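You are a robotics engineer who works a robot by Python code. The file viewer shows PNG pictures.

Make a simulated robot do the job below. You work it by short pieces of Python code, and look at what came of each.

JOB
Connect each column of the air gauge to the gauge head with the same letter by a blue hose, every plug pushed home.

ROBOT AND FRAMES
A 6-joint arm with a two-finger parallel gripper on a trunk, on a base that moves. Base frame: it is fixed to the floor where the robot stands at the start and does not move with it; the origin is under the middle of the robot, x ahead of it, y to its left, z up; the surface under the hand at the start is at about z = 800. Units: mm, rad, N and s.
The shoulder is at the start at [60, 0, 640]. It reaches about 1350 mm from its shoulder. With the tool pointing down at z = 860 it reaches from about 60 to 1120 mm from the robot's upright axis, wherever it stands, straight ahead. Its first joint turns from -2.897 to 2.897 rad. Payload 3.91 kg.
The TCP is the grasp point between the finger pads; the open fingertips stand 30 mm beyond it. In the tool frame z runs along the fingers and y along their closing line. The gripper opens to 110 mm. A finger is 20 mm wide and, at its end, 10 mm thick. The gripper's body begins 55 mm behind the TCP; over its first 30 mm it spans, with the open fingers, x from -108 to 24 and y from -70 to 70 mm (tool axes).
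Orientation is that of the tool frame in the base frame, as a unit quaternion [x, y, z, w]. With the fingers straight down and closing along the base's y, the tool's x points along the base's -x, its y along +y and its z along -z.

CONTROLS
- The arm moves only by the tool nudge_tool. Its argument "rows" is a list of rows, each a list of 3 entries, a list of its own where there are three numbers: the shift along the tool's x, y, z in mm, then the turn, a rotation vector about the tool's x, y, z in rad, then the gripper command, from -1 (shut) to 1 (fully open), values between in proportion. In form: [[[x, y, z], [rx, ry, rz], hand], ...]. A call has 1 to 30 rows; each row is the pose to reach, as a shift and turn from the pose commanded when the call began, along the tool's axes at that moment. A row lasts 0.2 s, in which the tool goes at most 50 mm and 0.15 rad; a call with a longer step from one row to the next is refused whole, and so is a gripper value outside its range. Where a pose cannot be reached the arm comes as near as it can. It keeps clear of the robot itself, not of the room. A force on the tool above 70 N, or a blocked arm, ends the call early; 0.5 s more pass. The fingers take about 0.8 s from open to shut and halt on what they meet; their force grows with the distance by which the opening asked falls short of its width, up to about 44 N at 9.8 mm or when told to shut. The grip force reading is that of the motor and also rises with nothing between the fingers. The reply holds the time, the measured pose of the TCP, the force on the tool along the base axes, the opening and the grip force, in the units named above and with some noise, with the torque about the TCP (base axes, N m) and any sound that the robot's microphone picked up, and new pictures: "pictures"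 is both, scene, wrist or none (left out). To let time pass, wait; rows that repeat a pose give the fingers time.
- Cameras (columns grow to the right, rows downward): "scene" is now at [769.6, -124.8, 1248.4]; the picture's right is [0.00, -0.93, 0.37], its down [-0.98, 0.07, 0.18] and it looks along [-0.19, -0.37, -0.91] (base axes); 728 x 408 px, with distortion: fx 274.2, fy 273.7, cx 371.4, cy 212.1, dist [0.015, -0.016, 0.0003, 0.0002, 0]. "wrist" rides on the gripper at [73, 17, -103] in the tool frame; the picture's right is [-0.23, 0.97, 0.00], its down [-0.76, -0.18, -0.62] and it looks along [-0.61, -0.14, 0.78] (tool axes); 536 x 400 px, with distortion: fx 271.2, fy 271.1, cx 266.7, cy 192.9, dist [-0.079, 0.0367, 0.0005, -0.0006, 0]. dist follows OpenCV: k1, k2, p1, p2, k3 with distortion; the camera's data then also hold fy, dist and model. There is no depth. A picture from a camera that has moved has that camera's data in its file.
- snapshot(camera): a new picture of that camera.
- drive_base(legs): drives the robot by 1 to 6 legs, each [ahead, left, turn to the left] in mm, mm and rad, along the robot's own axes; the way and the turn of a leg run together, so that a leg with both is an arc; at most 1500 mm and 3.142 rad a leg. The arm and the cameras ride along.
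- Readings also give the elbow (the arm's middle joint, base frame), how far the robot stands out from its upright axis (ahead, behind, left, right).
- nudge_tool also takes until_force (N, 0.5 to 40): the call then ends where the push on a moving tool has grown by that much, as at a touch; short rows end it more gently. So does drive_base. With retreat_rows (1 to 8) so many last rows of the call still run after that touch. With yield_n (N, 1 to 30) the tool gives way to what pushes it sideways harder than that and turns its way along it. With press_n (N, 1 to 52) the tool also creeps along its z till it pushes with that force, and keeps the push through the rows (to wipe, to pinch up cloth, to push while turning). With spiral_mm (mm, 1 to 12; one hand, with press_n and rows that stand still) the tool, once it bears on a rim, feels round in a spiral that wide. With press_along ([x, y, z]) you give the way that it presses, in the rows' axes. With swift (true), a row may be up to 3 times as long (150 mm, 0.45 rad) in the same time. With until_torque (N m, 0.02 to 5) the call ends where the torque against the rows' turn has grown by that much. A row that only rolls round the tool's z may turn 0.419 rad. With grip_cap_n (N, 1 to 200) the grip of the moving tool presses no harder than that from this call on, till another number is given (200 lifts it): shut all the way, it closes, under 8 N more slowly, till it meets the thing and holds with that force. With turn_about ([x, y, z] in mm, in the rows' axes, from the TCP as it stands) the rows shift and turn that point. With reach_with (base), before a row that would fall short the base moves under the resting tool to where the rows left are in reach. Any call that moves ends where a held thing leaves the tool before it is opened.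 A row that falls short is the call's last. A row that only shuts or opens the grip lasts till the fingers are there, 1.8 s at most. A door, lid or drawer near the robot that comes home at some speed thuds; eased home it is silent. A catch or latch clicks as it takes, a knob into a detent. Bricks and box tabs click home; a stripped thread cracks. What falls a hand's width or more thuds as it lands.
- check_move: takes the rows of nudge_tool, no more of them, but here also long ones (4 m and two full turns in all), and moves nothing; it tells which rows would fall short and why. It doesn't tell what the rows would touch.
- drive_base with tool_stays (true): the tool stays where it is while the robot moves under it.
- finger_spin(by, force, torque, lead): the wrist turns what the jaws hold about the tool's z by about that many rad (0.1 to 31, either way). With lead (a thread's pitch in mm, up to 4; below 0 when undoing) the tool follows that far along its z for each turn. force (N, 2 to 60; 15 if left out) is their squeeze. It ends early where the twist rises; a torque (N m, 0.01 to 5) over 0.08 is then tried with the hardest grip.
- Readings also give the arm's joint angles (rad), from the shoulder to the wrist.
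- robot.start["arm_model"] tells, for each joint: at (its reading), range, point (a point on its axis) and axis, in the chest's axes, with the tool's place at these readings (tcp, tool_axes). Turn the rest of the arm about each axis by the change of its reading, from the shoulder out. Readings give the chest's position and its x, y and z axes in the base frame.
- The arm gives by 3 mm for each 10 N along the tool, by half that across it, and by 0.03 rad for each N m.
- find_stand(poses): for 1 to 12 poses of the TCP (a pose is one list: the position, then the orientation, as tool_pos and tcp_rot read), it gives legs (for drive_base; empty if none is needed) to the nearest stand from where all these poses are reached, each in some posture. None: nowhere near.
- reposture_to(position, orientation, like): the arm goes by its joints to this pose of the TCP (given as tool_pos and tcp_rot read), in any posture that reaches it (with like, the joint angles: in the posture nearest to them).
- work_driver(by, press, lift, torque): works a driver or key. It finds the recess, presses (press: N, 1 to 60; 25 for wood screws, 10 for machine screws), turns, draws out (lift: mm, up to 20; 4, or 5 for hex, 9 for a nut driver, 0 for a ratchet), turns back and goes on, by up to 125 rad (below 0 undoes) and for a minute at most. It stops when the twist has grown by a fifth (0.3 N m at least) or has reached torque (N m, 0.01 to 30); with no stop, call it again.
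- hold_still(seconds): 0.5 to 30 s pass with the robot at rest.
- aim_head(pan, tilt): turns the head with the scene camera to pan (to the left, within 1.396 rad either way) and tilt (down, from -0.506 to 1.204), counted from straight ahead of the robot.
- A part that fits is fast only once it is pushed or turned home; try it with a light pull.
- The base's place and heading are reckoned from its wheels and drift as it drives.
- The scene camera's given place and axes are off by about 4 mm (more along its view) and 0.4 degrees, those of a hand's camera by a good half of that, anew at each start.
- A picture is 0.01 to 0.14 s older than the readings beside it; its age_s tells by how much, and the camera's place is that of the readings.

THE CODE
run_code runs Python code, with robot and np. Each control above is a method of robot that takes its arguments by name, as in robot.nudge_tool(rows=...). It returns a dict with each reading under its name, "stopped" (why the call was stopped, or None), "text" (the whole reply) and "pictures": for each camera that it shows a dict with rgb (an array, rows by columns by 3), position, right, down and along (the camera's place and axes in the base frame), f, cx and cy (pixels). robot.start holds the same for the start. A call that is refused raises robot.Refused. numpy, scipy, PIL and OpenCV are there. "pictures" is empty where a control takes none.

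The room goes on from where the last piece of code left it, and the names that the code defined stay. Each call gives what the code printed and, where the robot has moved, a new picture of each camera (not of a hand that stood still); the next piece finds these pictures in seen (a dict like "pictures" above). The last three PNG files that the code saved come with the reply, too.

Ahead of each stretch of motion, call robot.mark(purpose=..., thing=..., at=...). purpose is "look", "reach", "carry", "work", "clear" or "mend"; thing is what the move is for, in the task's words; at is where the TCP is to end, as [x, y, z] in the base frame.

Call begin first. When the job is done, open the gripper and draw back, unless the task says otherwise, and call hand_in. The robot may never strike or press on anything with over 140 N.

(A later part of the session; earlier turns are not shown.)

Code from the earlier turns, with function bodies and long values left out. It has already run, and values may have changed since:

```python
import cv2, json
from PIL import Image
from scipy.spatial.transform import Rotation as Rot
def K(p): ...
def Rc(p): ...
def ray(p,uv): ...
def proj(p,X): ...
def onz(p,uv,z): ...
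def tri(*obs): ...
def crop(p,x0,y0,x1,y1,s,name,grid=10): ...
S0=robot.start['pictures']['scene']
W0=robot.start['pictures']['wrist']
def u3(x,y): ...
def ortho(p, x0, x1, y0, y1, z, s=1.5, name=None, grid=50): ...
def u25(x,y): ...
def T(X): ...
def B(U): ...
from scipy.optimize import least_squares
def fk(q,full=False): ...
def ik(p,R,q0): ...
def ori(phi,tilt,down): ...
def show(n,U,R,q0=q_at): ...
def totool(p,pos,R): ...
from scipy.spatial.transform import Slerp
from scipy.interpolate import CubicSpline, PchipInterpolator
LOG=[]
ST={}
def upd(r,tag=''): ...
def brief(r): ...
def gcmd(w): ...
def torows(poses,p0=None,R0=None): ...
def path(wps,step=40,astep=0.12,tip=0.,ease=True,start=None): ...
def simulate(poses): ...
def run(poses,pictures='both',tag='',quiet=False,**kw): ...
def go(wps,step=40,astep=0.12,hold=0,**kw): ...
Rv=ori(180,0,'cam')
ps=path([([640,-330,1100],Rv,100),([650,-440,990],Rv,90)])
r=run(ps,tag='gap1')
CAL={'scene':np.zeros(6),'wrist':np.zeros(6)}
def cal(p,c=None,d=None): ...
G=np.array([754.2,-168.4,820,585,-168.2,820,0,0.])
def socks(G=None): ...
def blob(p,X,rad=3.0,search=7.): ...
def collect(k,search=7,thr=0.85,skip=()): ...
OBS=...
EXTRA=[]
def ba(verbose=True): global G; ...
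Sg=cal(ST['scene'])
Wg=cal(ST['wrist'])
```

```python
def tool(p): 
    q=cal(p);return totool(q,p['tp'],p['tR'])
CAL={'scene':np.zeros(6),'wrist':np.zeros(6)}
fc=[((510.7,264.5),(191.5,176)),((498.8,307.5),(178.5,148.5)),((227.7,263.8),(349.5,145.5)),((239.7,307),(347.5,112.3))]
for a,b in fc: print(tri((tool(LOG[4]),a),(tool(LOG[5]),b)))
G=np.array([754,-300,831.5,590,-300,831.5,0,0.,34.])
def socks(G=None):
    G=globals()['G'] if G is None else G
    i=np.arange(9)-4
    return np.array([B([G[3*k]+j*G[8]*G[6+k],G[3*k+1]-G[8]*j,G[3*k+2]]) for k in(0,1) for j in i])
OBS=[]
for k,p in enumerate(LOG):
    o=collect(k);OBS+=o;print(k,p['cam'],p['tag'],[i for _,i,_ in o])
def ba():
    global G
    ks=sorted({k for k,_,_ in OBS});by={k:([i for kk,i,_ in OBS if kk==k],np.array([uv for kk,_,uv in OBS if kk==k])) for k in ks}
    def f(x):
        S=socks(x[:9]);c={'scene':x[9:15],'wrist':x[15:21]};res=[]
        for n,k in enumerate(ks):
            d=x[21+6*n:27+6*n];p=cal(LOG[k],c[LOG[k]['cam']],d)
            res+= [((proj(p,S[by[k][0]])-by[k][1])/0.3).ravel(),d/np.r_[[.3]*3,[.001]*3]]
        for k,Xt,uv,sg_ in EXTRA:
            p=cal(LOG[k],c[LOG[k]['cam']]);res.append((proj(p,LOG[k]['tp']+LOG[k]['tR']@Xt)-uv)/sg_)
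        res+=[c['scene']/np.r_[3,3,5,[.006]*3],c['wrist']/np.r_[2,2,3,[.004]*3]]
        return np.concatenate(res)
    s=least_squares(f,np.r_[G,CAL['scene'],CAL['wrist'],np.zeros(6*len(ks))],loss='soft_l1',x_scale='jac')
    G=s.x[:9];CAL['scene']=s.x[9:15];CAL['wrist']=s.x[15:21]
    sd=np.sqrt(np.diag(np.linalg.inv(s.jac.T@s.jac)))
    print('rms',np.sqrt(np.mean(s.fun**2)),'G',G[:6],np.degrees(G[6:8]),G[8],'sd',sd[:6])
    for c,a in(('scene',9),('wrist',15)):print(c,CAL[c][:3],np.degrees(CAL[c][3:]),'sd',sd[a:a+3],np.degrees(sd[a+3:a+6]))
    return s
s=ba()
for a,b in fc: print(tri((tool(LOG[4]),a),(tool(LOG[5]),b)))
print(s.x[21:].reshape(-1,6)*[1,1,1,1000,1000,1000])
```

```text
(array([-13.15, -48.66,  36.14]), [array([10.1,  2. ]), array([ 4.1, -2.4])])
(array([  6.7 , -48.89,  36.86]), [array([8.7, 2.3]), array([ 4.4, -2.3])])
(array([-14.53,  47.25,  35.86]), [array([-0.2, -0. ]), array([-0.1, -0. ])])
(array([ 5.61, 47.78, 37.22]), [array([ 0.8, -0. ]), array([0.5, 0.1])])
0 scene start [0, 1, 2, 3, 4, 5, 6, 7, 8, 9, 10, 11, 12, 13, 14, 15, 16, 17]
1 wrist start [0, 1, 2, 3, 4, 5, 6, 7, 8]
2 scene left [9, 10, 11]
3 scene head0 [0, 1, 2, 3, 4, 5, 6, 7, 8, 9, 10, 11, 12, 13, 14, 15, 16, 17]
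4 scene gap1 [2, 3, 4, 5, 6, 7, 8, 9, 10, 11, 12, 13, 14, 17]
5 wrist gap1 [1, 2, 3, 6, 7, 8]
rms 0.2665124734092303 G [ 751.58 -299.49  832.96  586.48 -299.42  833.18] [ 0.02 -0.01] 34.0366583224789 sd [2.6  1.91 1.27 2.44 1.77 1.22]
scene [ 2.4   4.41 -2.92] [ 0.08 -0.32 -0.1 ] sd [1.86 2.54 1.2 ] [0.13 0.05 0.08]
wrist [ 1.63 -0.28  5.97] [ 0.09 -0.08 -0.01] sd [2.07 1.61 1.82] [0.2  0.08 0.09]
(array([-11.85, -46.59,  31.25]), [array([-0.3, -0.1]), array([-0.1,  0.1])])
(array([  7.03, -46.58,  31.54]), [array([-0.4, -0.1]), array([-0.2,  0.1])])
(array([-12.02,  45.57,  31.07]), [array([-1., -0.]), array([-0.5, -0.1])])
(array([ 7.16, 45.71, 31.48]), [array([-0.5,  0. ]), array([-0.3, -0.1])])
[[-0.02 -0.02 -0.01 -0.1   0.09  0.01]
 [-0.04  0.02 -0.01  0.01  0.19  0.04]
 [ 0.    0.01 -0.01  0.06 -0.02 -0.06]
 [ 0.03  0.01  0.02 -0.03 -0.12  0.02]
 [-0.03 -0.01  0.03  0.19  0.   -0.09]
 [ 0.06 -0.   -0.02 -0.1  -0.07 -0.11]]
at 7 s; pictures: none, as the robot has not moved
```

```python
for (a,b),X in zip(fc,[(-9.5,-45.4,30),(9.5,-45.4,30),(-9.5,45.4,30),(9.5,45.4,30)]):
    EXTRA+=[(4,np.array(X),np.array(a),1.0),(5,np.array(X),np.array(b),0.7)]
s=ba()
for a,b in fc: print(tri((tool(LOG[4]),a),(tool(LOG[5]),b)))
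Sg=cal(LOG[4]);Wg=cal(LOG[5]);S0c=cal(LOG[0]);W0c=cal(LOG[1]);S1c=cal(LOG[2])
def tt(*o):
    X,e=tri(*o);return T(X),np.abs(e).max()
print('comb hole',tt((Sg,u25(583,369)),(Wg,u25(953,148)),(S0c,u3(1294,730)),(W0c,u3(174,126))))
print('bench corner',tt((Sg,[447.3,314.3]),(S0c,[484,324])))
print('block corner top',tt((Sg,u25(992,560)),(Wg,u25(575,86))),'foot',T(onz(Sg,u25(990,519),803)))
print('post H top',tt((Sg,u25(917,797)),(S0c,[476,318.7])),'post C top',tt((Sg,u25(175,789)),(S0c,[352.4,326.8]),(S1c,u25(1555,650))))
print('cross plug',tt((Sg,[141.5,192]),(S0c,[388.5,261]),(W0c,u3(292,30))))
print('comb top',tt((Sg,u25(534,335)),(Wg,u25(994,178))))
for z in (803,):
    print('plug9',T(onz(Sg,np.array([[411.3,303],[413.5,272]]),z+6)))
    print('hose9',T(onz(Sg,np.array([u25(1044,600),u25(1050,450),u25(1060,370),u25(1073,300),u25(1081,230),u25(1068,120)]),z+2.5)))
    print('hose9 w',T(onz(Wg,np.array([u25(515,65),u25(545,150),u25(570,225),u25(590,315),u25(627,385)]),z+2.5)))
    print('edge',T(onz(Sg,np.array([[447.3,314.3],u25(1240,20)]),z)),T(onz(Sg,u25(1005,236),833)))
print('floor/wall',T(onz(Sg,u25(1150,1010),0)),T(onz(Sg,u25(1095,790),0)),T(onz(S1c,u25(1470,652),0)),T(onz(S1c,u25(1340,812),0)))
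ortho(Sg,400,760,-680,-200,806,3,'a.png');
```

```text
rms 0.34793088761635904 G [ 748.35 -299.12  833.39  583.49 -299.16  833.7 ] [0.06 0.03] 33.982840541471155 sd [0.54 0.3  0.45 0.53 0.31 0.5 ]
scene [ 1.77  7.35 -1.78] [ 0.05 -0.32 -0.14] sd [0.2  0.28 0.32] [0.11 0.05 0.06]
wrist [ 1.19 -0.92  5.07] [ 0.38 -0.02 -0.08] sd [0.34 0.49 0.52] [0.16 0.07 0.08]
(array([ -9.32, -45.65,  30.08]), [array([0.3, 0.1]), array([ 0.1, -0.1])])
(array([  9.34, -45.66,  30.33]), [array([0.3, 0.1]), array([ 0.2, -0.1])])
(array([-9.48, 45.49, 29.85]), [array([-0.7, -0. ]), array([-0.4, -0.1])])
(array([ 9.47, 45.62, 30.27]), [array([-0.2,  0. ]), array([-0.1, -0. ])])
comb hole (array([ 661.49, -323.69,  803.56]), np.float64(0.3))
bench corner (array([ 467.68, -526.36,  795.46]), np.float64(0.7))
block corner top (array([ 605.34, -459.53,  832.62]), np.float64(0.4)) foot [ 606.57 -461.19  803.  ]
post H top (array([ 519.06, -434.87,  851.51]), np.float64(0.3)) post C top (array([ 518.99, -163.19,  852.04]), np.float64(0.4))
cross plug (array([ 622.08, -234.59,  806.67]), np.float64(0.3))
comb top (array([ 673.84, -311.62,  809.96]), np.float64(2.6))
plug9 [[ 496.43 -481.63  809.  ]
 [ 537.61 -481.29  809.  ]]
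hose9 [[ 573.46 -483.03  805.5 ]
 [ 634.16 -480.71  805.5 ]
 [ 661.82 -481.86  805.5 ]
 [ 683.79 -484.11  805.5 ]
 [ 703.95 -484.66  805.5 ]
 [ 732.54 -478.21  805.5 ]]
hose9 w [[ 596.19 -482.48  805.5 ]
 [ 626.76 -481.29  805.5 ]
 [ 657.06 -480.69  805.5 ]
 [ 697.61 -484.25  805.5 ]
 [ 736.34 -477.42  805.5 ]]
edge [[ 474.37 -524.08  803.  ]
 [ 756.3  -523.23  803.  ]] [ 703.47 -459.33  833.  ]
floor/wall [-1109.83  -980.92     0.  ] [-368.09 -767.33    0.  ] [   9.9  -551.61    0.  ] [-478.2  -558.59    0.  ]
at 7 s; pictures: a.png
```

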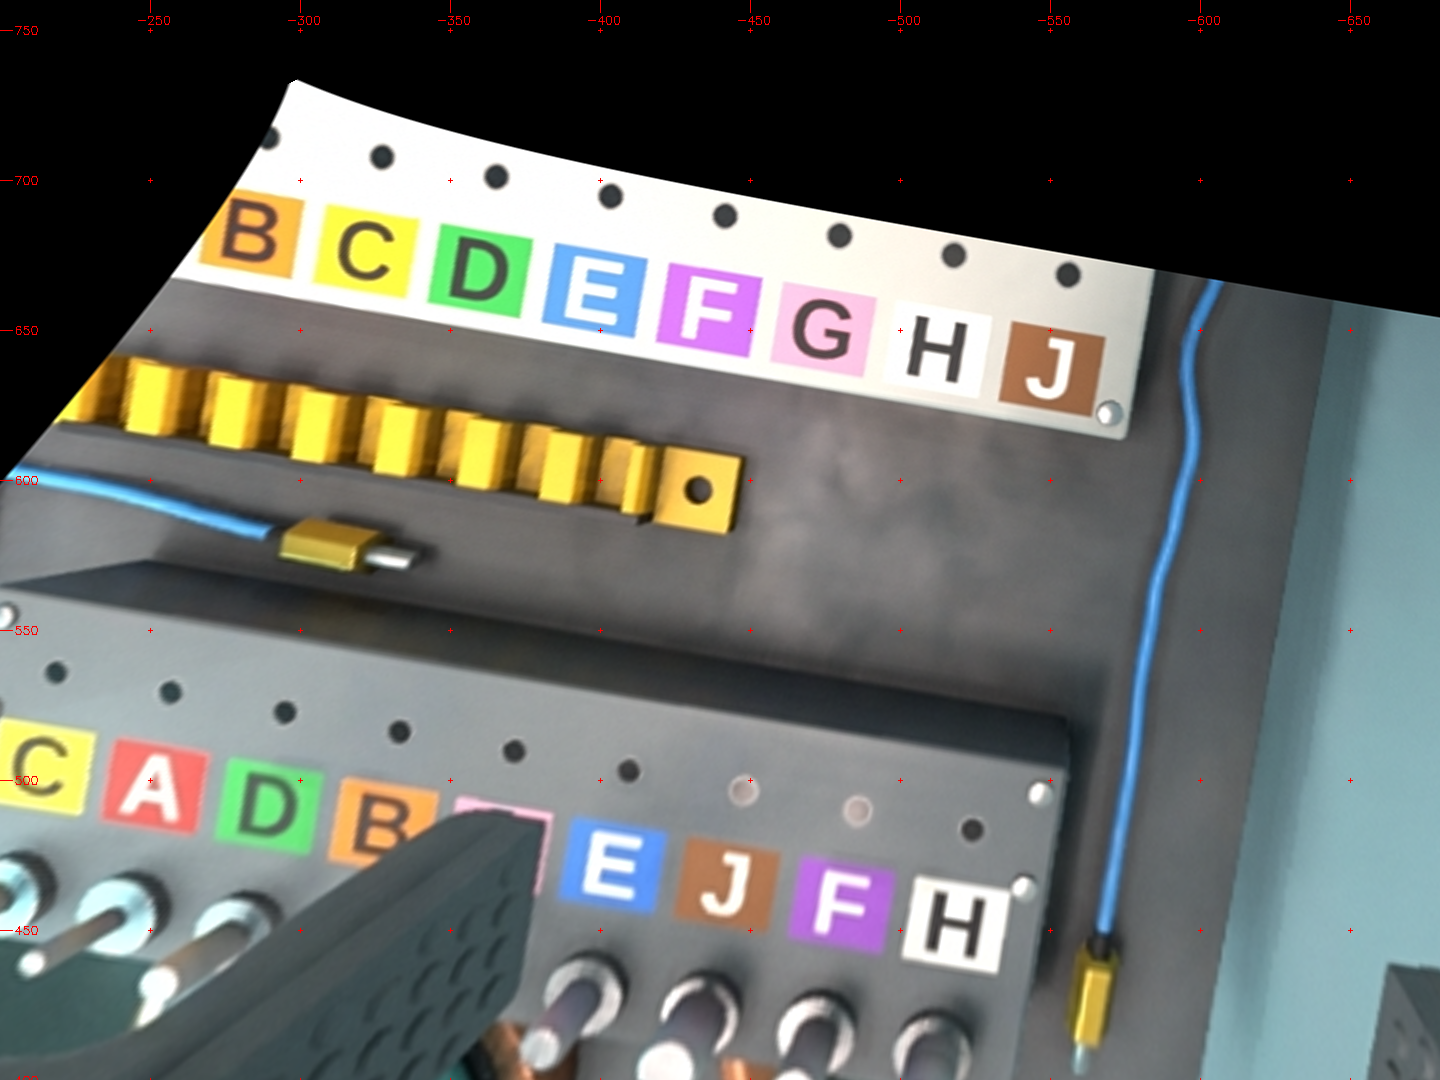

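```python
robot.mark(purpose="reach",thing="blue hose beside the wall",at=list(B([632,-470,831])))
r=go([([636,-465,900],Rv,50),([632,-470,840],Rv,44)],tag='gap2')
crop(ST['scene'],0,0,728,408,2,'a.png',50);
Sg=cal(ST['scene']);Wg=cal(ST['wrist'])
```

```text
t 9.3 U [ 632.82 -468.73  839.9 ] F [-0.4   0.54 -0.1 ] Tq [0.01 0.01 0.01] w 44.3 gf 0.1 stop None q [0.867, 0.29, 0.0, 1.634, -0.003, 1.216, -0.696] out [659.0, 305.0, 305.0, 638.0]
   > joints allow a turn about the tool's z of: [3.665, -2.269]
at 9 s; pictures: scene, wrist, a.png
```

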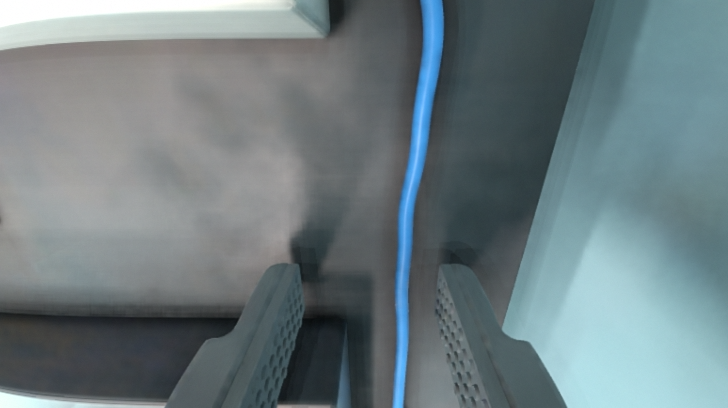

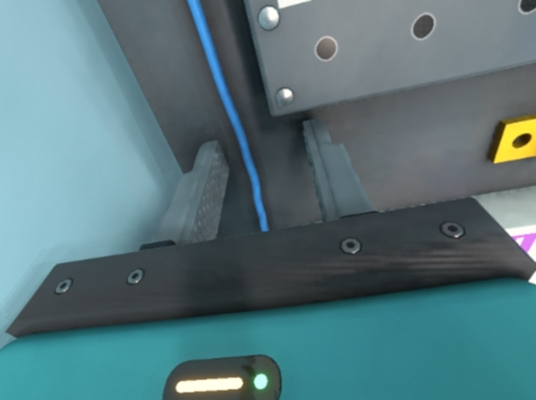

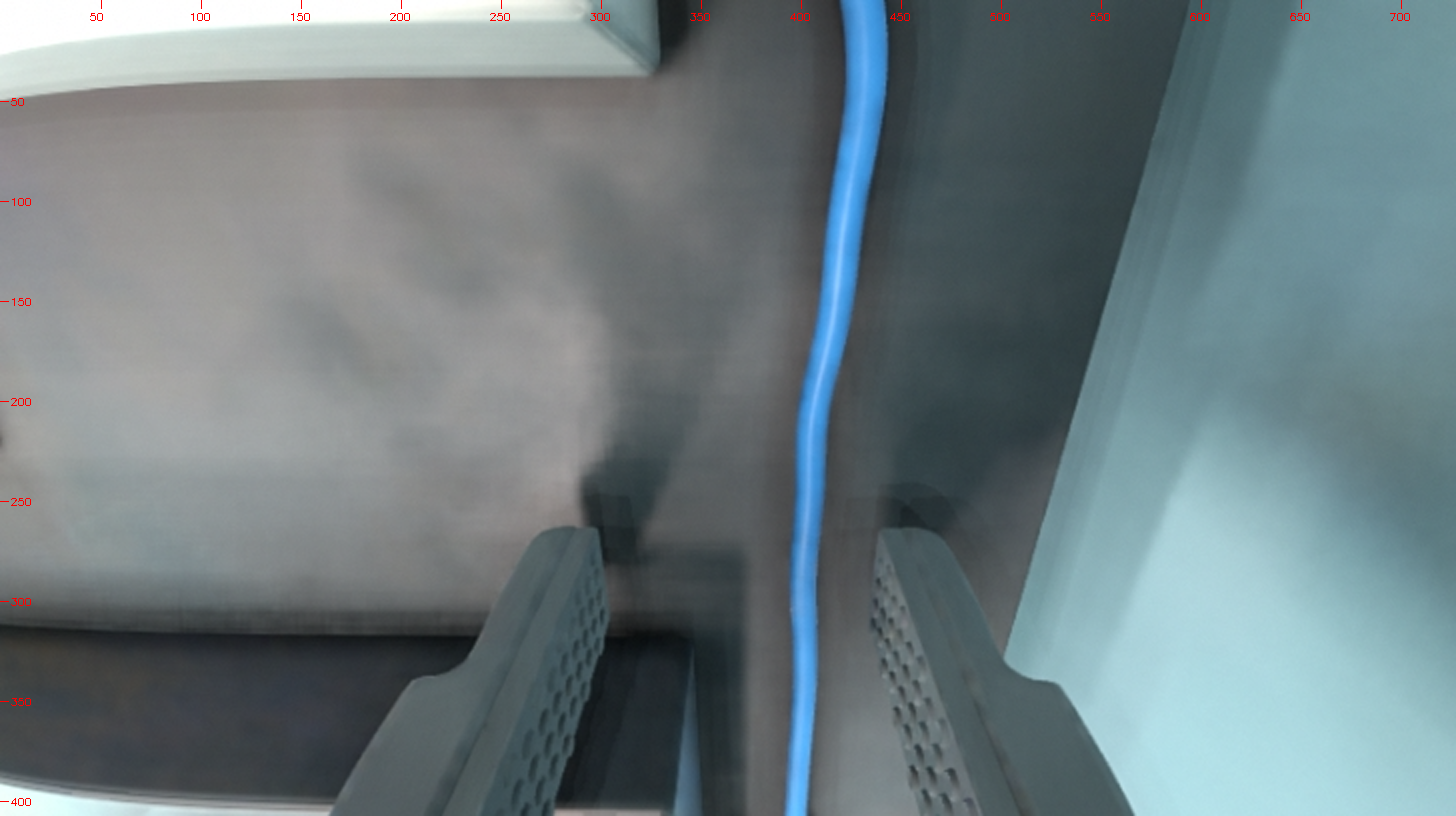

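```python
def line(U1,R1,w,step):
    p0=ST['p'];p1=B(U1);n=max(1,int(np.ceil(np.linalg.norm(p1-p0)/step)));sl=Slerp([0,1],Rot.from_matrix(np.array([ST['R'],R1])))
    return [(p0+(p1-p0)*k/n,sl(k/n).as_matrix(),w) for k in range(1,n+1)]
U=T(ST['p'])
r=run(line([632.5,-470,826],Rv,44,1.4),until_force=2.5,pictures=None)
print(r['text'])
```

```text
t 11.8 U [ 631.9 -469.9  830.8] F [-0.23  0.16 -0.4 ] Tq [ 0.02 -0.01 -0.03] w 44.3 gf 0.0 stop stopped in row 10: the force on the tool changed by as much as was asked; the commanded pose now lies on the row's line, as far along as the tool got q [0.871, 0.293, 0.0, 1.648, 0.003, 1.194, -0.702] out [658.0, 305.0, 305.0, 639.0]
   > joints allow a turn about the tool's z of: [3.665, -2.269]
   > stopped in row 10: the force on the tool changed by as much as was asked; the commanded pose now lies on the row's line, as far along as the tool got
t: 11.8
tool_pos: [542.7, -570.6, 830.8]
tcp_rot: [0.086, 0.996, 0.0, 0.002]
wrist_force: [-0.2, 0.2, -0.4]
wrist_torque: [0.02, -0.01, -0.03]
grip_width: 44.3
grasp_force: 0.0
joint angles: [0.871, 0.293, 0.0, 1.648, 0.003, 1.194, -0.702]
elbow: [199.5, -169.4, 1195.9]
joints allow a turn about the tool's z of: [3.665, -2.269]
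robot x, y, heading: [-1.5, -0.6, -0.001]
stands out: [658.0, 305.0, 305.0, 639.0]
chest position: [62.1, -1.9, 638.2]
chest axes: [[1.0, 0.0, -0.0032], [0.0, 1.0, 0.0026], [0.0032, -0.0026, 1.0]]
head pan, tilt: [0.002, 0.45]
stopped in row 10: the force on the tool changed by as much as was asked; the commanded pose now lies on the row's line, as far along as the tool got
at 12 s; pictures: scene, wrist
```

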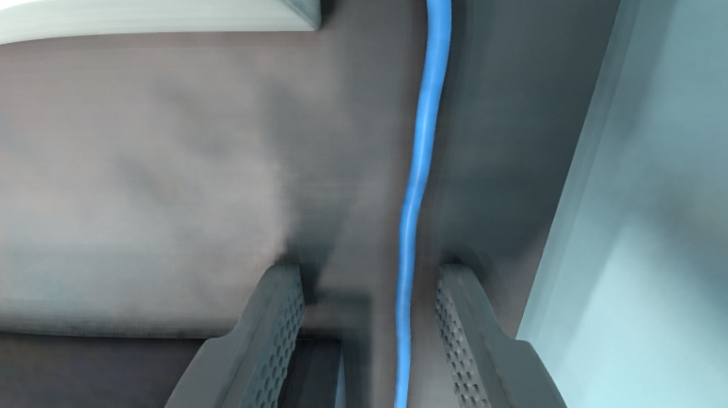

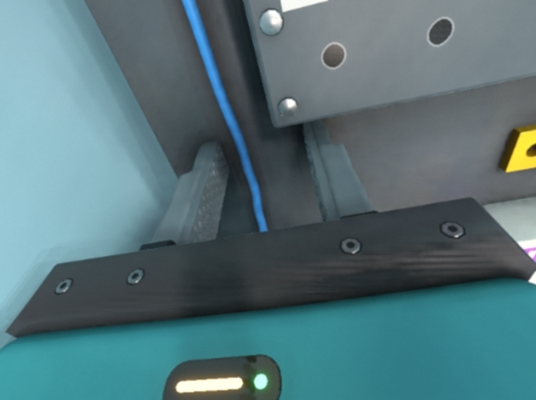

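```python
robot.mark(purpose="reach",thing="blue hose beside the wall",at=list(ST['p']))
r=run([(ST['p'],ST['R'],0)],pictures=None,grip_cap_n=25)
robot.mark(purpose="carry",thing="blue hose beside the wall",at=list(B([645,-440,950])))
if r['grip_width']>1.0:
    r=go([([636,-468,880],Rv,0),([645,-445,950],Rv,0)],step=25,tag='lift9')
    crop(ST['scene'],0,0,728,408,2,'a.png',50);
```

```text
t 14.3 U [ 632.75 -470.67  829.4 ] F [-0.08 -0.72  0.1 ] Tq [-0.02  0.01  0.02] w 3.8 gf 28.0 stop None q [0.871, 0.297, 0.0, 1.644, 0.003, 1.196, -0.702] out [659.0, 305.0, 305.0, 640.0]
   > mean force: [-0.09, -0.01, 0.23]
   > joints allow a turn about the tool's z of: [3.665, -2.269]
t 16.5 U [ 643.57 -446.37  951.7 ] F [ 0.48 -0.42 -0.6 ] Tq [ 0.   -0.01  0.02] w 3.8 gf 27.7 stop None q [0.834, 0.246, 0.0, 1.491, 0.003, 1.4, -0.665] out [675.0, 305.0, 305.0, 612.0]
   > joints allow a turn about the tool's z of: [3.665, -2.269]
at 17 s; pictures: scene, wrist, a.png
```

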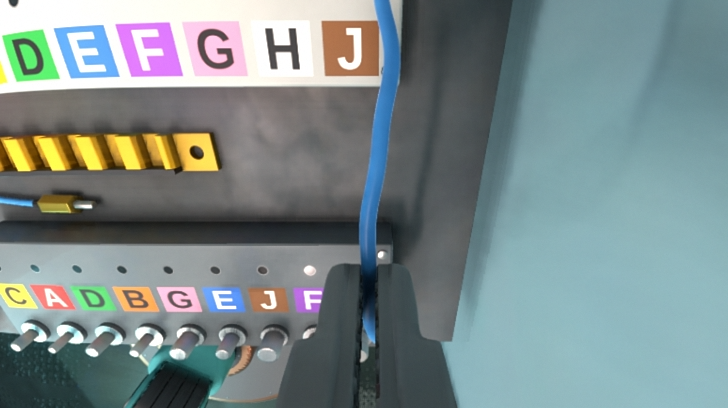

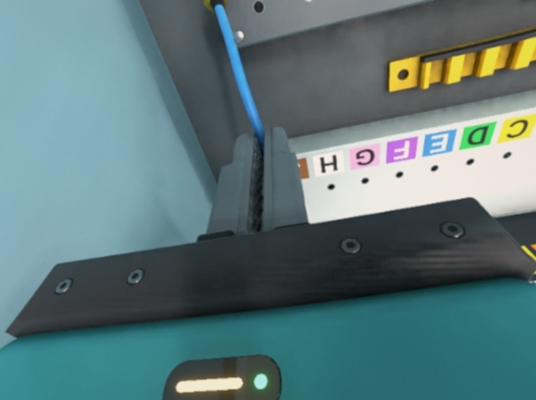

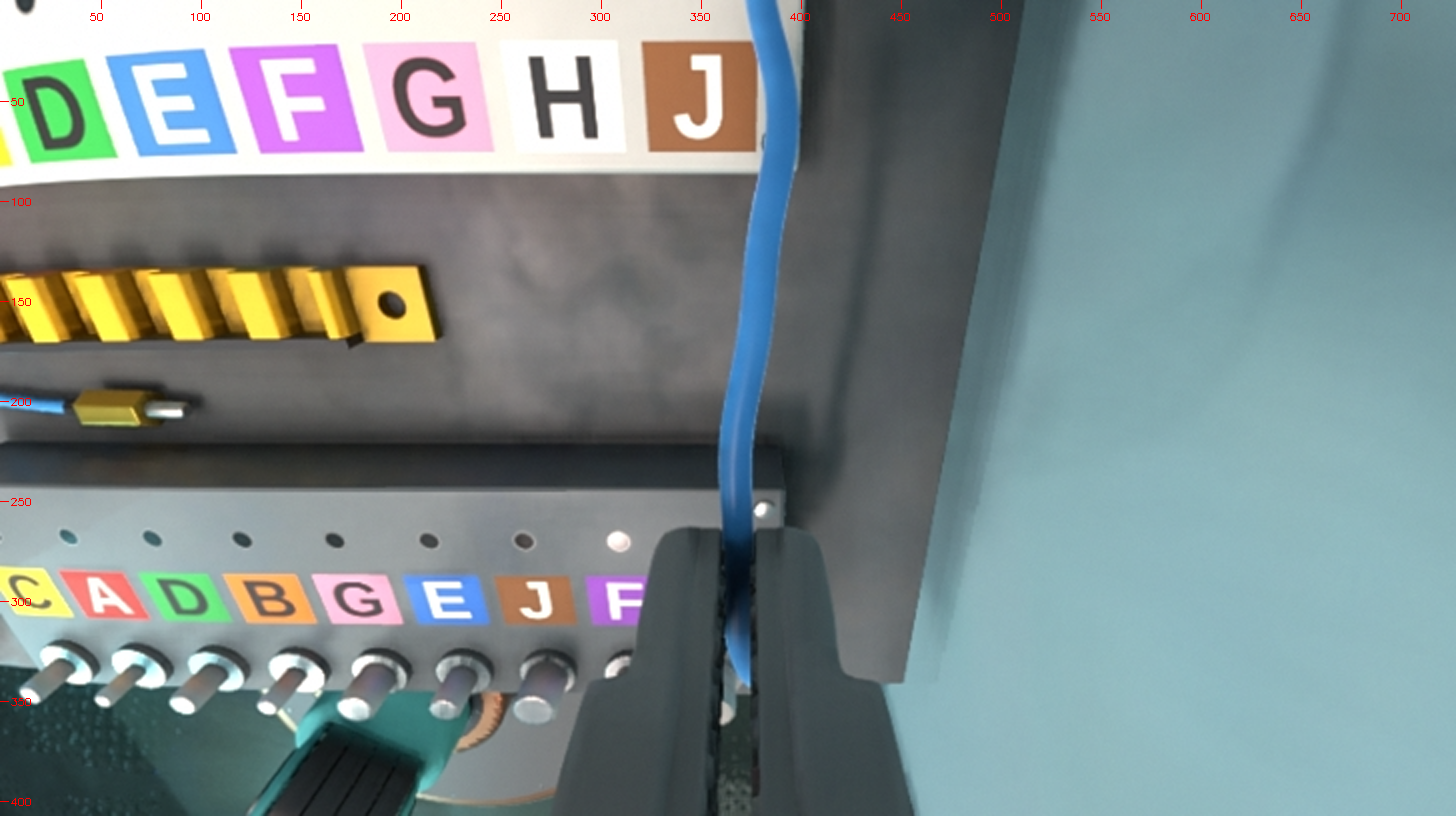

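```python
def bluemask(im):
    f=im.astype(float);return (f[...,2]-f[...,0]>70)&(f[...,2]-f[...,1]>22)
def rowtrace(p,rows,x0,x1,D=5.0):
    f=p['rgb'].astype(float);out=[]
    for y in rows:
        b=(f[y,x0:x1,2]-f[y,x0:x1,0]);m=b.max();bg=np.median(b);a=np.clip((b-bg)/(0.85*(m-bg)),0,1);a[a<.15]=0
        i=b.argmax();l=i;rr=i
        while l>0 and a[l]>0:l-=1
        while rr<len(a)-1 and a[rr]>0:rr+=1
        w=a[l:rr+1].sum();c=x0+(a[l:rr+1]*np.arange(l,rr+1)).sum()/w
        d1=ray(p,[c-w/2,y]);d2=ray(p,[c+w/2,y]);dist=D/np.linalg.norm(d1-d2)
        out.append(p['position']+ray(p,[c,y])*dist);print(y,round(c,1),round(w,1),T(out[-1]))
    return out
print('on bench');rowtrace(Sg,[10,100,200,250],380,460)
print('lifted');rowtrace(cal(ST['scene']),[3,30,60,100,140,180,220,250],340,420)
print('wrist');rowtrace(cal(ST['wrist']),[12,30,50,70,90,110],205,262)
for i in range(4):
    s=robot.snapshot(camera='wrist');print(s['pictures']['wrist']['position'],s['pictures']['wrist']['along']*1000,[k for k in s])
crop(ST['wrist'],180,0,300,150,6,'a.png');
```

```text
on bench
10 432.2 20.6 [ 709.46 -485.48  799.18]
100 423.7 17.8 [ 688.75 -485.47  797.18]
200 407.2 14.9 [ 657.37 -482.63  796.76]
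250 404.2 13.8 [ 638.1  -482.5   798.14]
lifted
3 380.5 15.6 [ 728.67 -449.03  883.46]
30 387.2 16.2 [ 720.25 -451.05  891.32]
60 390.9 16.7 [ 711.74 -452.1   897.97]
100 384.8 17.6 [ 701.19 -450.16  907.84]
140 379.4 16.9 [ 690.35 -448.74  909.85]
180 374.3 17.3 [ 680.27 -447.28  916.74]
220 367.7 16.7 [ 668.44 -445.34  919.12]
250 367.7 15.9 [ 658.01 -445.3   919.55]
wrist
12 220.2 9.6 [ 580.16 -453.05  883.7 ]
30 226.1 10.3 [ 587.63 -450.28  899.05]
50 232.2 10.6 [ 595.48 -448.43  909.76]
70 237.9 10.8 [ 603.17 -447.2   917.71]
90 244.1 11.0 [ 610.52 -445.76  925.63]
110 251.1 11.0 [ 618.45 -444.29  931.03]
[ 491.4 -518.5 1055.2] [ 575.9 -242.  -780.8] ['stopped', 'text', 'taken', 'pictures']
[ 491.4 -518.5 1055.2] [ 575.9 -242.  -780.8] ['stopped', 'text', 'taken', 'pictures']
[ 491.4 -518.5 1055.2] [ 575.9 -242.  -780.8] ['stopped', 'text', 'taken', 'pictures']
[ 491.4 -518.5 1055.2] [ 575.9 -242.  -780.8] ['stopped', 'text', 'taken', 'pictures']
at 17 s; pictures: a.png
```

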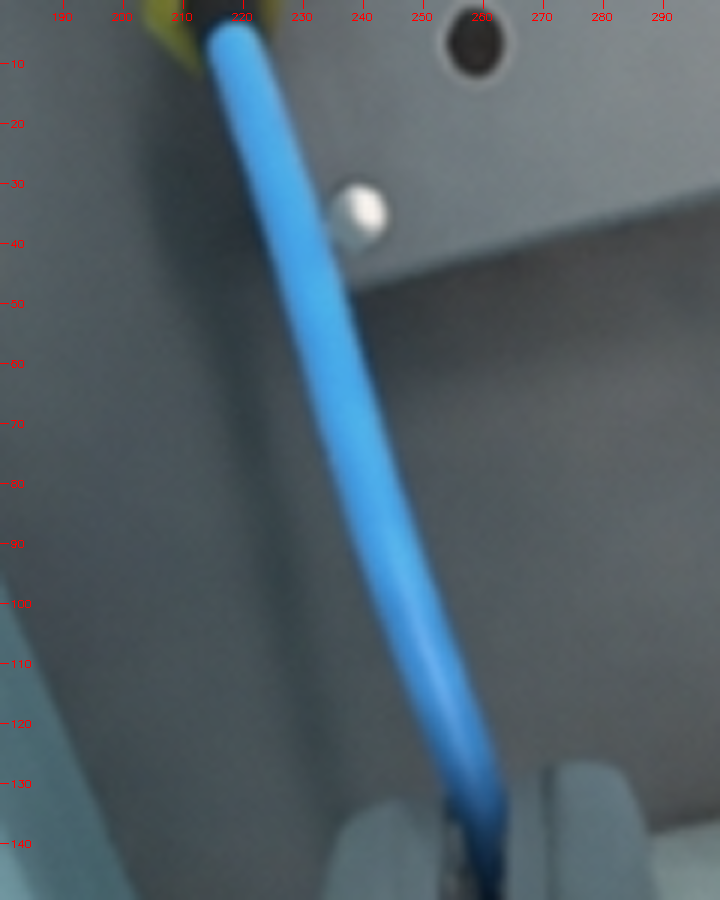

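```python
robot.mark(purpose="carry",thing="blue hose beside the wall",at=list(B([735,-385,1115])))
ps=path([([655,-445,1060],ori(172,0,'cam'),0),([690,-420,1118],ori(152,0,'cam'),0),([730,-385,1120],ori(131,0,'cam'),0)],step=30,astep=.09);simulate(ps)
r=run(ps,tag='hang9')
crop(ST['scene'],0,0,728,408,2,'a.png',50);
```

```text
rows 14 min margin 0.25 max joint step 0.10 end q [ 0.7   0.35  0.    1.03 -0.    1.75  0.32]
t 19.8 U [ 730.02 -381.71 1118.3 ] F [-0.3   0.56 -0.5 ] Tq [ 0.01 -0.03 -0.01] w 3.8 gf 28.0 stop None q [0.702, 0.342, 0.0, 1.047, -0.002, 1.749, 0.321] out [743.0, 305.0, 305.0, 615.0]
   > joints allow a turn about the tool's z of: [2.618, -3.316]
at 21 s; pictures: scene, wrist, a.png
```

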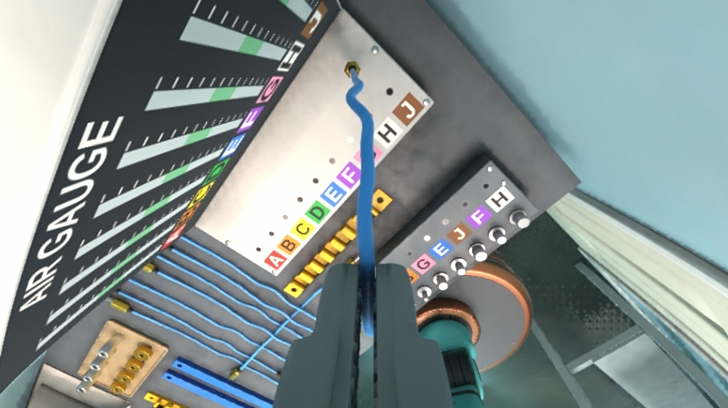

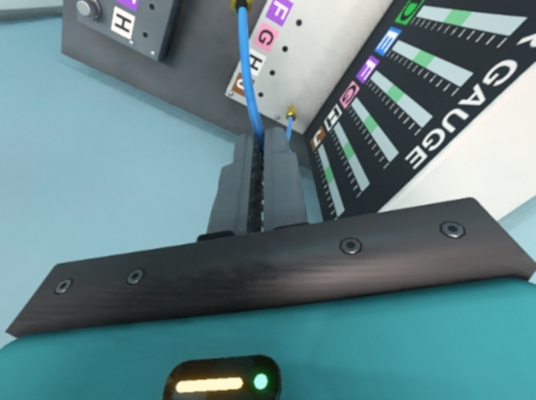

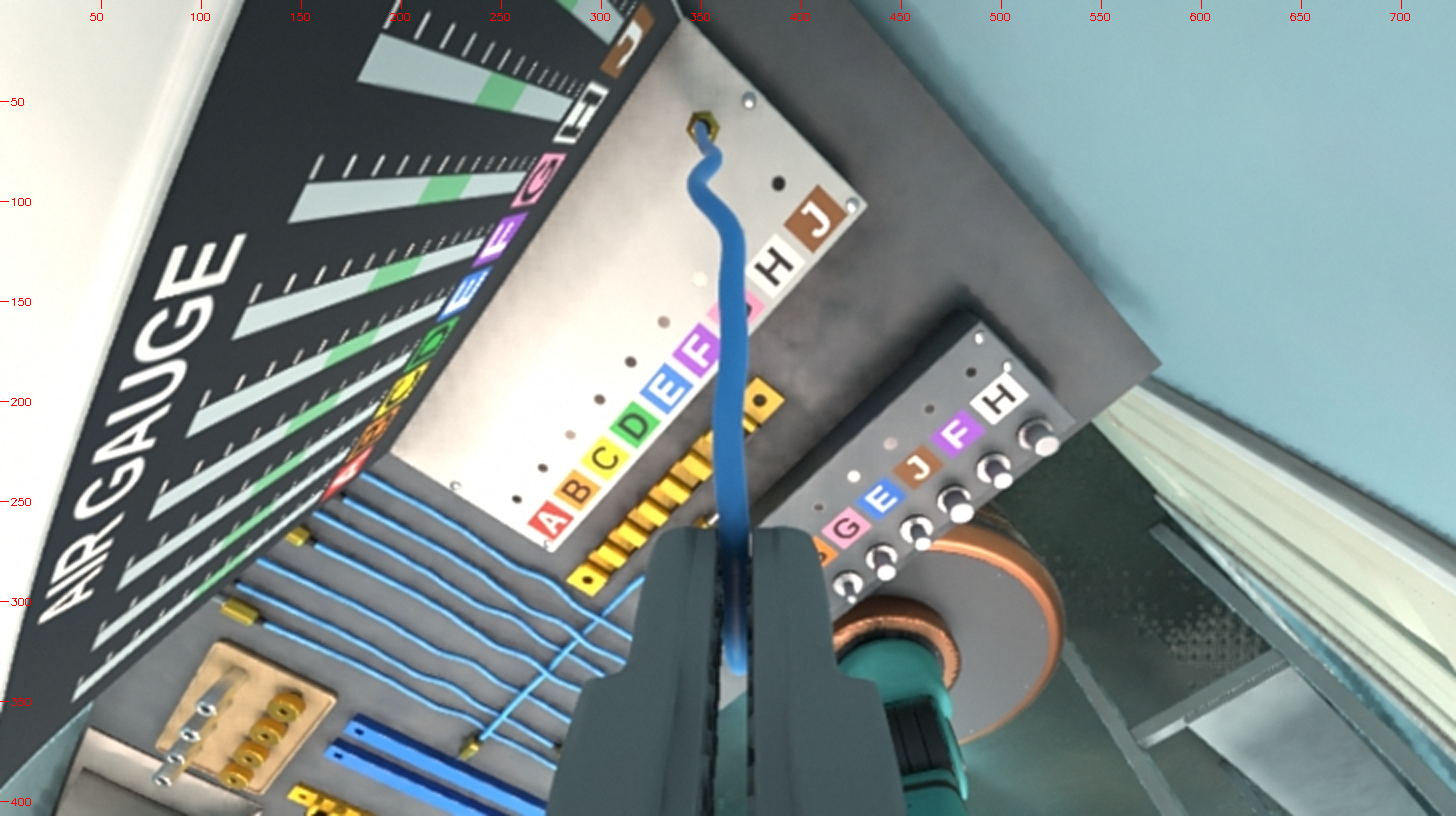

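```python
Sg=cal(ST['scene']);Wg=cal(ST['wrist'])
print(tt((Sg,[351,63.5]),(Wg,[292,114])))
print('fingertip',T(ST['p']+ST['R']@[0,0,27]))
rowtrace(Sg,[120,140,160,180,200,220,240,255],345,390,4.7);print()
rowtrace(Wg,[14,30,50,70,90,110],225,266,4.7);
a=crop(Sg,330,45,380,125,10,None,5);b=crop(Wg,270,90,320,170,10,None,5);c=crop(Wg,215,0,265,80,10,None,5)
Image.fromarray(np.hstack([a,b,c])).save('a.png')
print('tower',[T(onz(Sg,[123,3],z)) for z in(1030,1050,1070)], T(onz(Sg,np.array([[195.5,226],[341,9]]),833)))
print(tt((Sg,[55,272]),(S0c,u3(1412,347))))
```

```text
(array([ 794.75, -426.91,  864.48]), np.float64(0.2))
fingertip [ 730.01 -381.76 1091.3 ]
120 366.2 12.1 [ 763.02 -417.97 1048.21]
140 365.5 13.0 [ 759.43 -413.77 1059.05]
160 366.4 12.7 [ 754.53 -408.64 1060.05]
180 366.3 14.1 [ 752.08 -406.15 1072.42]
200 363.6 14.3 [ 749.15 -401.52 1076.76]
220 364.1 14.5 [ 745.5  -397.67 1080.84]
240 364.6 16.0 [ 744.11 -396.72 1090.49]
255 366.1 15.0 [ 739.22 -391.61 1087.96]

14 244.0 8.7 [ 693.52 -334.54 1044.89]
30 244.3 9.4 [ 697.27 -338.99 1062.95]
50 244.9 9.1 [ 701.48 -347.09 1063.69]
70 246.2 9.0 [ 706.16 -354.76 1067.69]
90 249.2 9.5 [ 710.95 -359.28 1081.3 ]
110 252.8 10.2 [ 715.25 -362.4  1095.63]
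tower [array([ 861.55, -386.99, 1030.  ]), array([ 847.49, -393.67, 1050.  ]), array([ 833.43, -400.35, 1070.  ])] [[ 832.84 -137.01  833.  ]
 [ 834.47 -456.18  833.  ]]
(array([ 855.87, -193.  , 1007.02]), np.float64(4.7))
at 21 s; pictures: a.png
```

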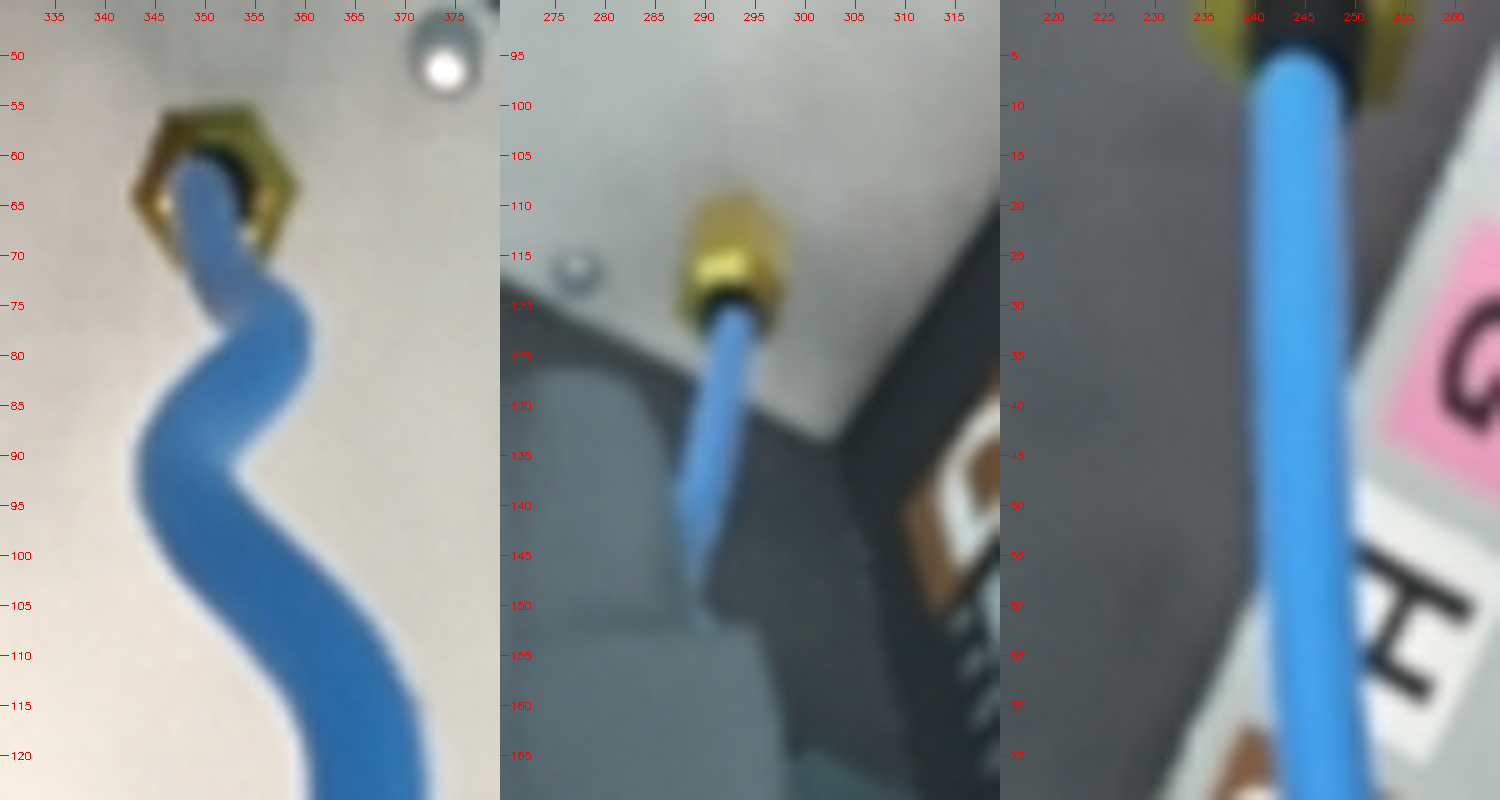

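```python
def az(a): return np.array([np.cos(np.radians(a)),np.sin(np.radians(a)),0.])
tip=np.array([797,-429,833.]);R9=ori(133,0,'cam')
def gp(d,h): return tip+az(133)*d+[0,0,h+27]
robot.mark(purpose="carry",thing="blue hose beside the wall",at=list(B(gp(256,35))))
r=go([(gp(100,240),R9,0),(gp(168,198),R9,0),(gp(225,140),R9,0),(gp(262,82),R9,0),(gp(256,35),R9,0)],step=25,tag='lay9')
crop(ST['scene'],0,0,728,408,2,'a.png',50);
```

```text
t 25.1 U [ 622.03 -244.7   894.2 ] F [ 0.74 -0.18  0.7 ] Tq [0.03 0.01 0.  ] w 3.8 gf 27.5 stop None q [0.593, 0.056, 0.0, 1.833, -0.005, 1.246, 0.401] out [662.0, 305.0, 305.0, 458.0]
   > joints allow a turn about the tool's z of: [2.618, -3.316]
at 25 s; pictures: scene, wrist, a.png
```

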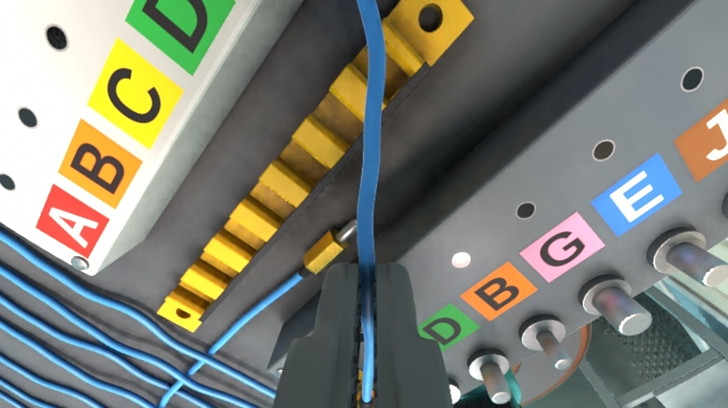

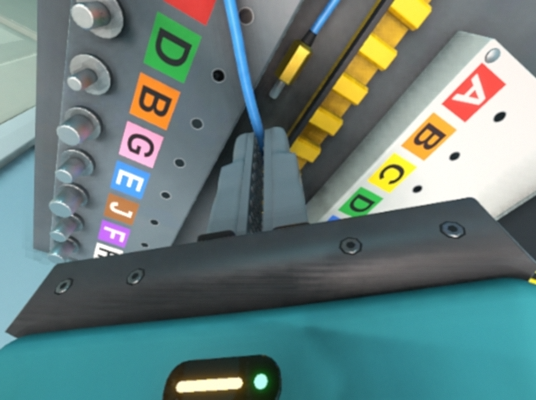

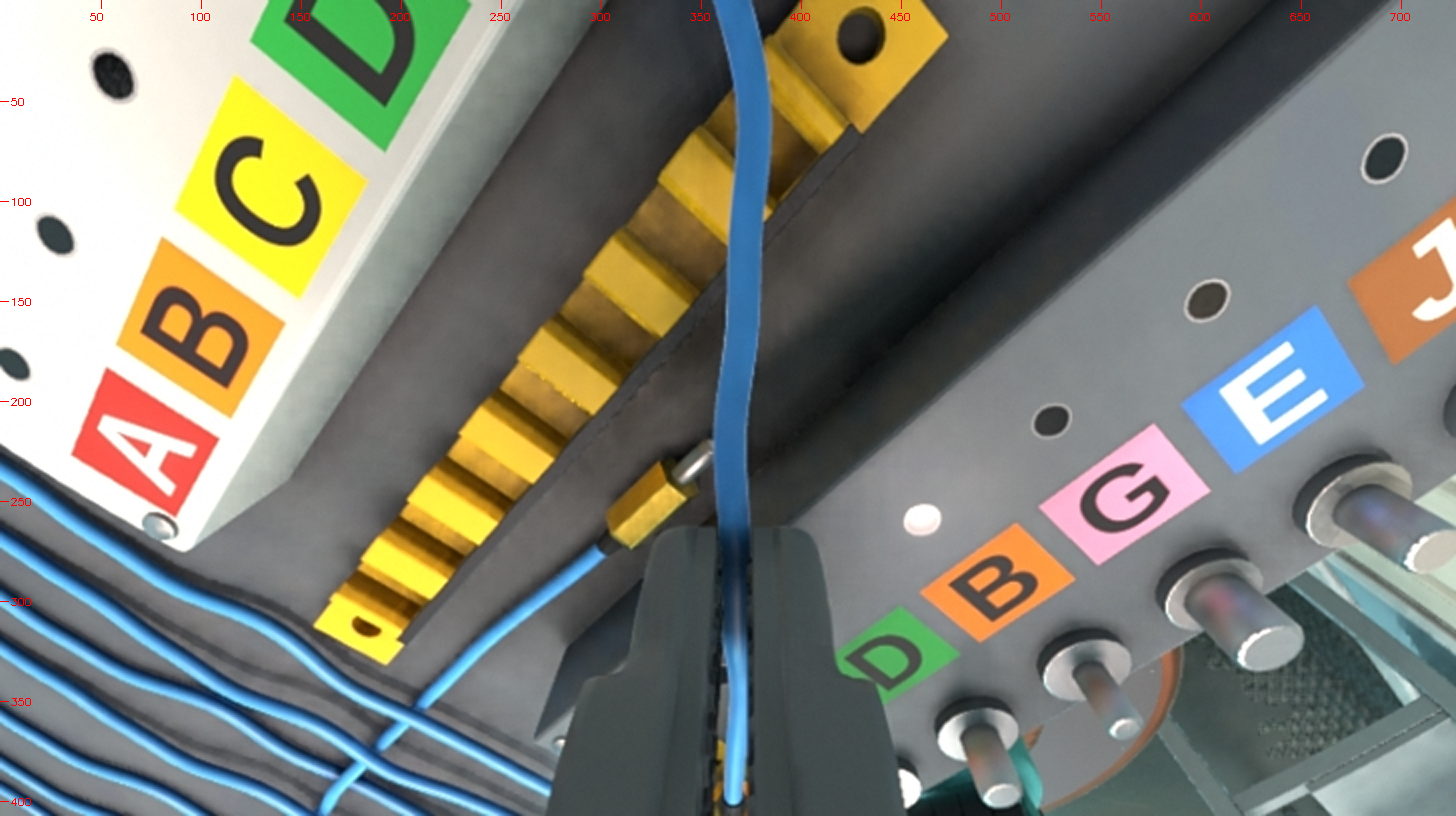

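```python
ZT=799.3;ZD=832.6
def grasp_F(theta,side,e=4.7,m=3.0):
    """front-face centre and axis of the plug in the tool frame; side: which side is low at the pick"""
    t=np.radians(theta);s=1 if side=='cam' else -1
    a=np.array([-s*np.sin(t),0,np.cos(t)]);n=np.array([s*np.cos(t),0,np.sin(t)])
    return a*(10*np.sin(t)+30*np.cos(t)+m)+n*(10*np.cos(t)+30*np.sin(t)-e),a
def tcp_for(FU,R,Ft): return np.array(FU,float)-T(R@Ft)
U=T(ST['p'])
go([(U+az(133)*2+[0,0,-24],R9,0)],step=15,pictures=None,quiet=True)
robot.mark(purpose="clear",thing="blue hose beside the wall",at=list(ST['p']))
run([(ST['p'],ST['R'],30)],pictures=None,quiet=True)
Ft,at=grasp_F(42,'cam');Rp=ori(133,48,'cam')
F9=tip+az(133)*15+[0,0,6];Upre=tcp_for(F9,Rp,Ft)+az(133)*15+[0,0,55]
robot.mark(purpose="reach",thing="plug of the blue hose for column J",at=list(B(Upre)))
ps=path([(U+[10,-10,35],ori(133,8,'cam'),30),(Upre+az(133)*70+[0,0,30],ori(133,35,'cam'),30),(Upre,Rp,30)]);simulate(ps)
r=run(ps,pictures=None)
r=upd(robot.aim_head(pan=0,tilt=0.6),'pre');brief(r)
def snap(tag=''):
    for c in('scene','wrist'):
        p=robot.snapshot(camera=c)['pictures'][c];p['cam']=c;p['tp']=ST['p'].copy();p['tR']=ST['R'].copy();p['tag']=tag;p['head']=ST['r']['head pan, tilt'];LOG.append(p);ST[c]=p
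snap('pre')
crop(ST['scene'],0,0,728,408,2,'a.png',50);crop(ST['wrist'],0,0,536,260,2.5,'b.png',50);
```

```text
rows 10 min margin 0.71 max joint step 0.13 end q [ 0.62  0.15  0.    1.81 -0.65  0.46  0.86]
t 29.2 U [ 755.6  -382.88  917.2 ] F [-0.65  0.8  -0.7 ] Tq [0.04 0.02 0.01] w 29.7 gf 0.1 stop None q [0.614, 0.14, 0.0, 1.819, -0.668, 0.468, 0.867] out [724.0, 305.0, 305.0, 551.0]
   > joints allow a turn about the tool's z of: [2.094, -3.84]
t 30.2 U [ 755.61 -382.98  916.8 ] F [ 0.33 -0.15  0.  ] Tq [ 0.01 -0.01  0.04] w 29.7 gf 0.0 stop None q [0.614, 0.14, 0.0, 1.819, -0.668, 0.468, 0.869] out [721.0, 305.0, 305.0, 547.0]
   > cut short: leg 1
at 30 s; pictures: scene, wrist, a.png, b.png
```

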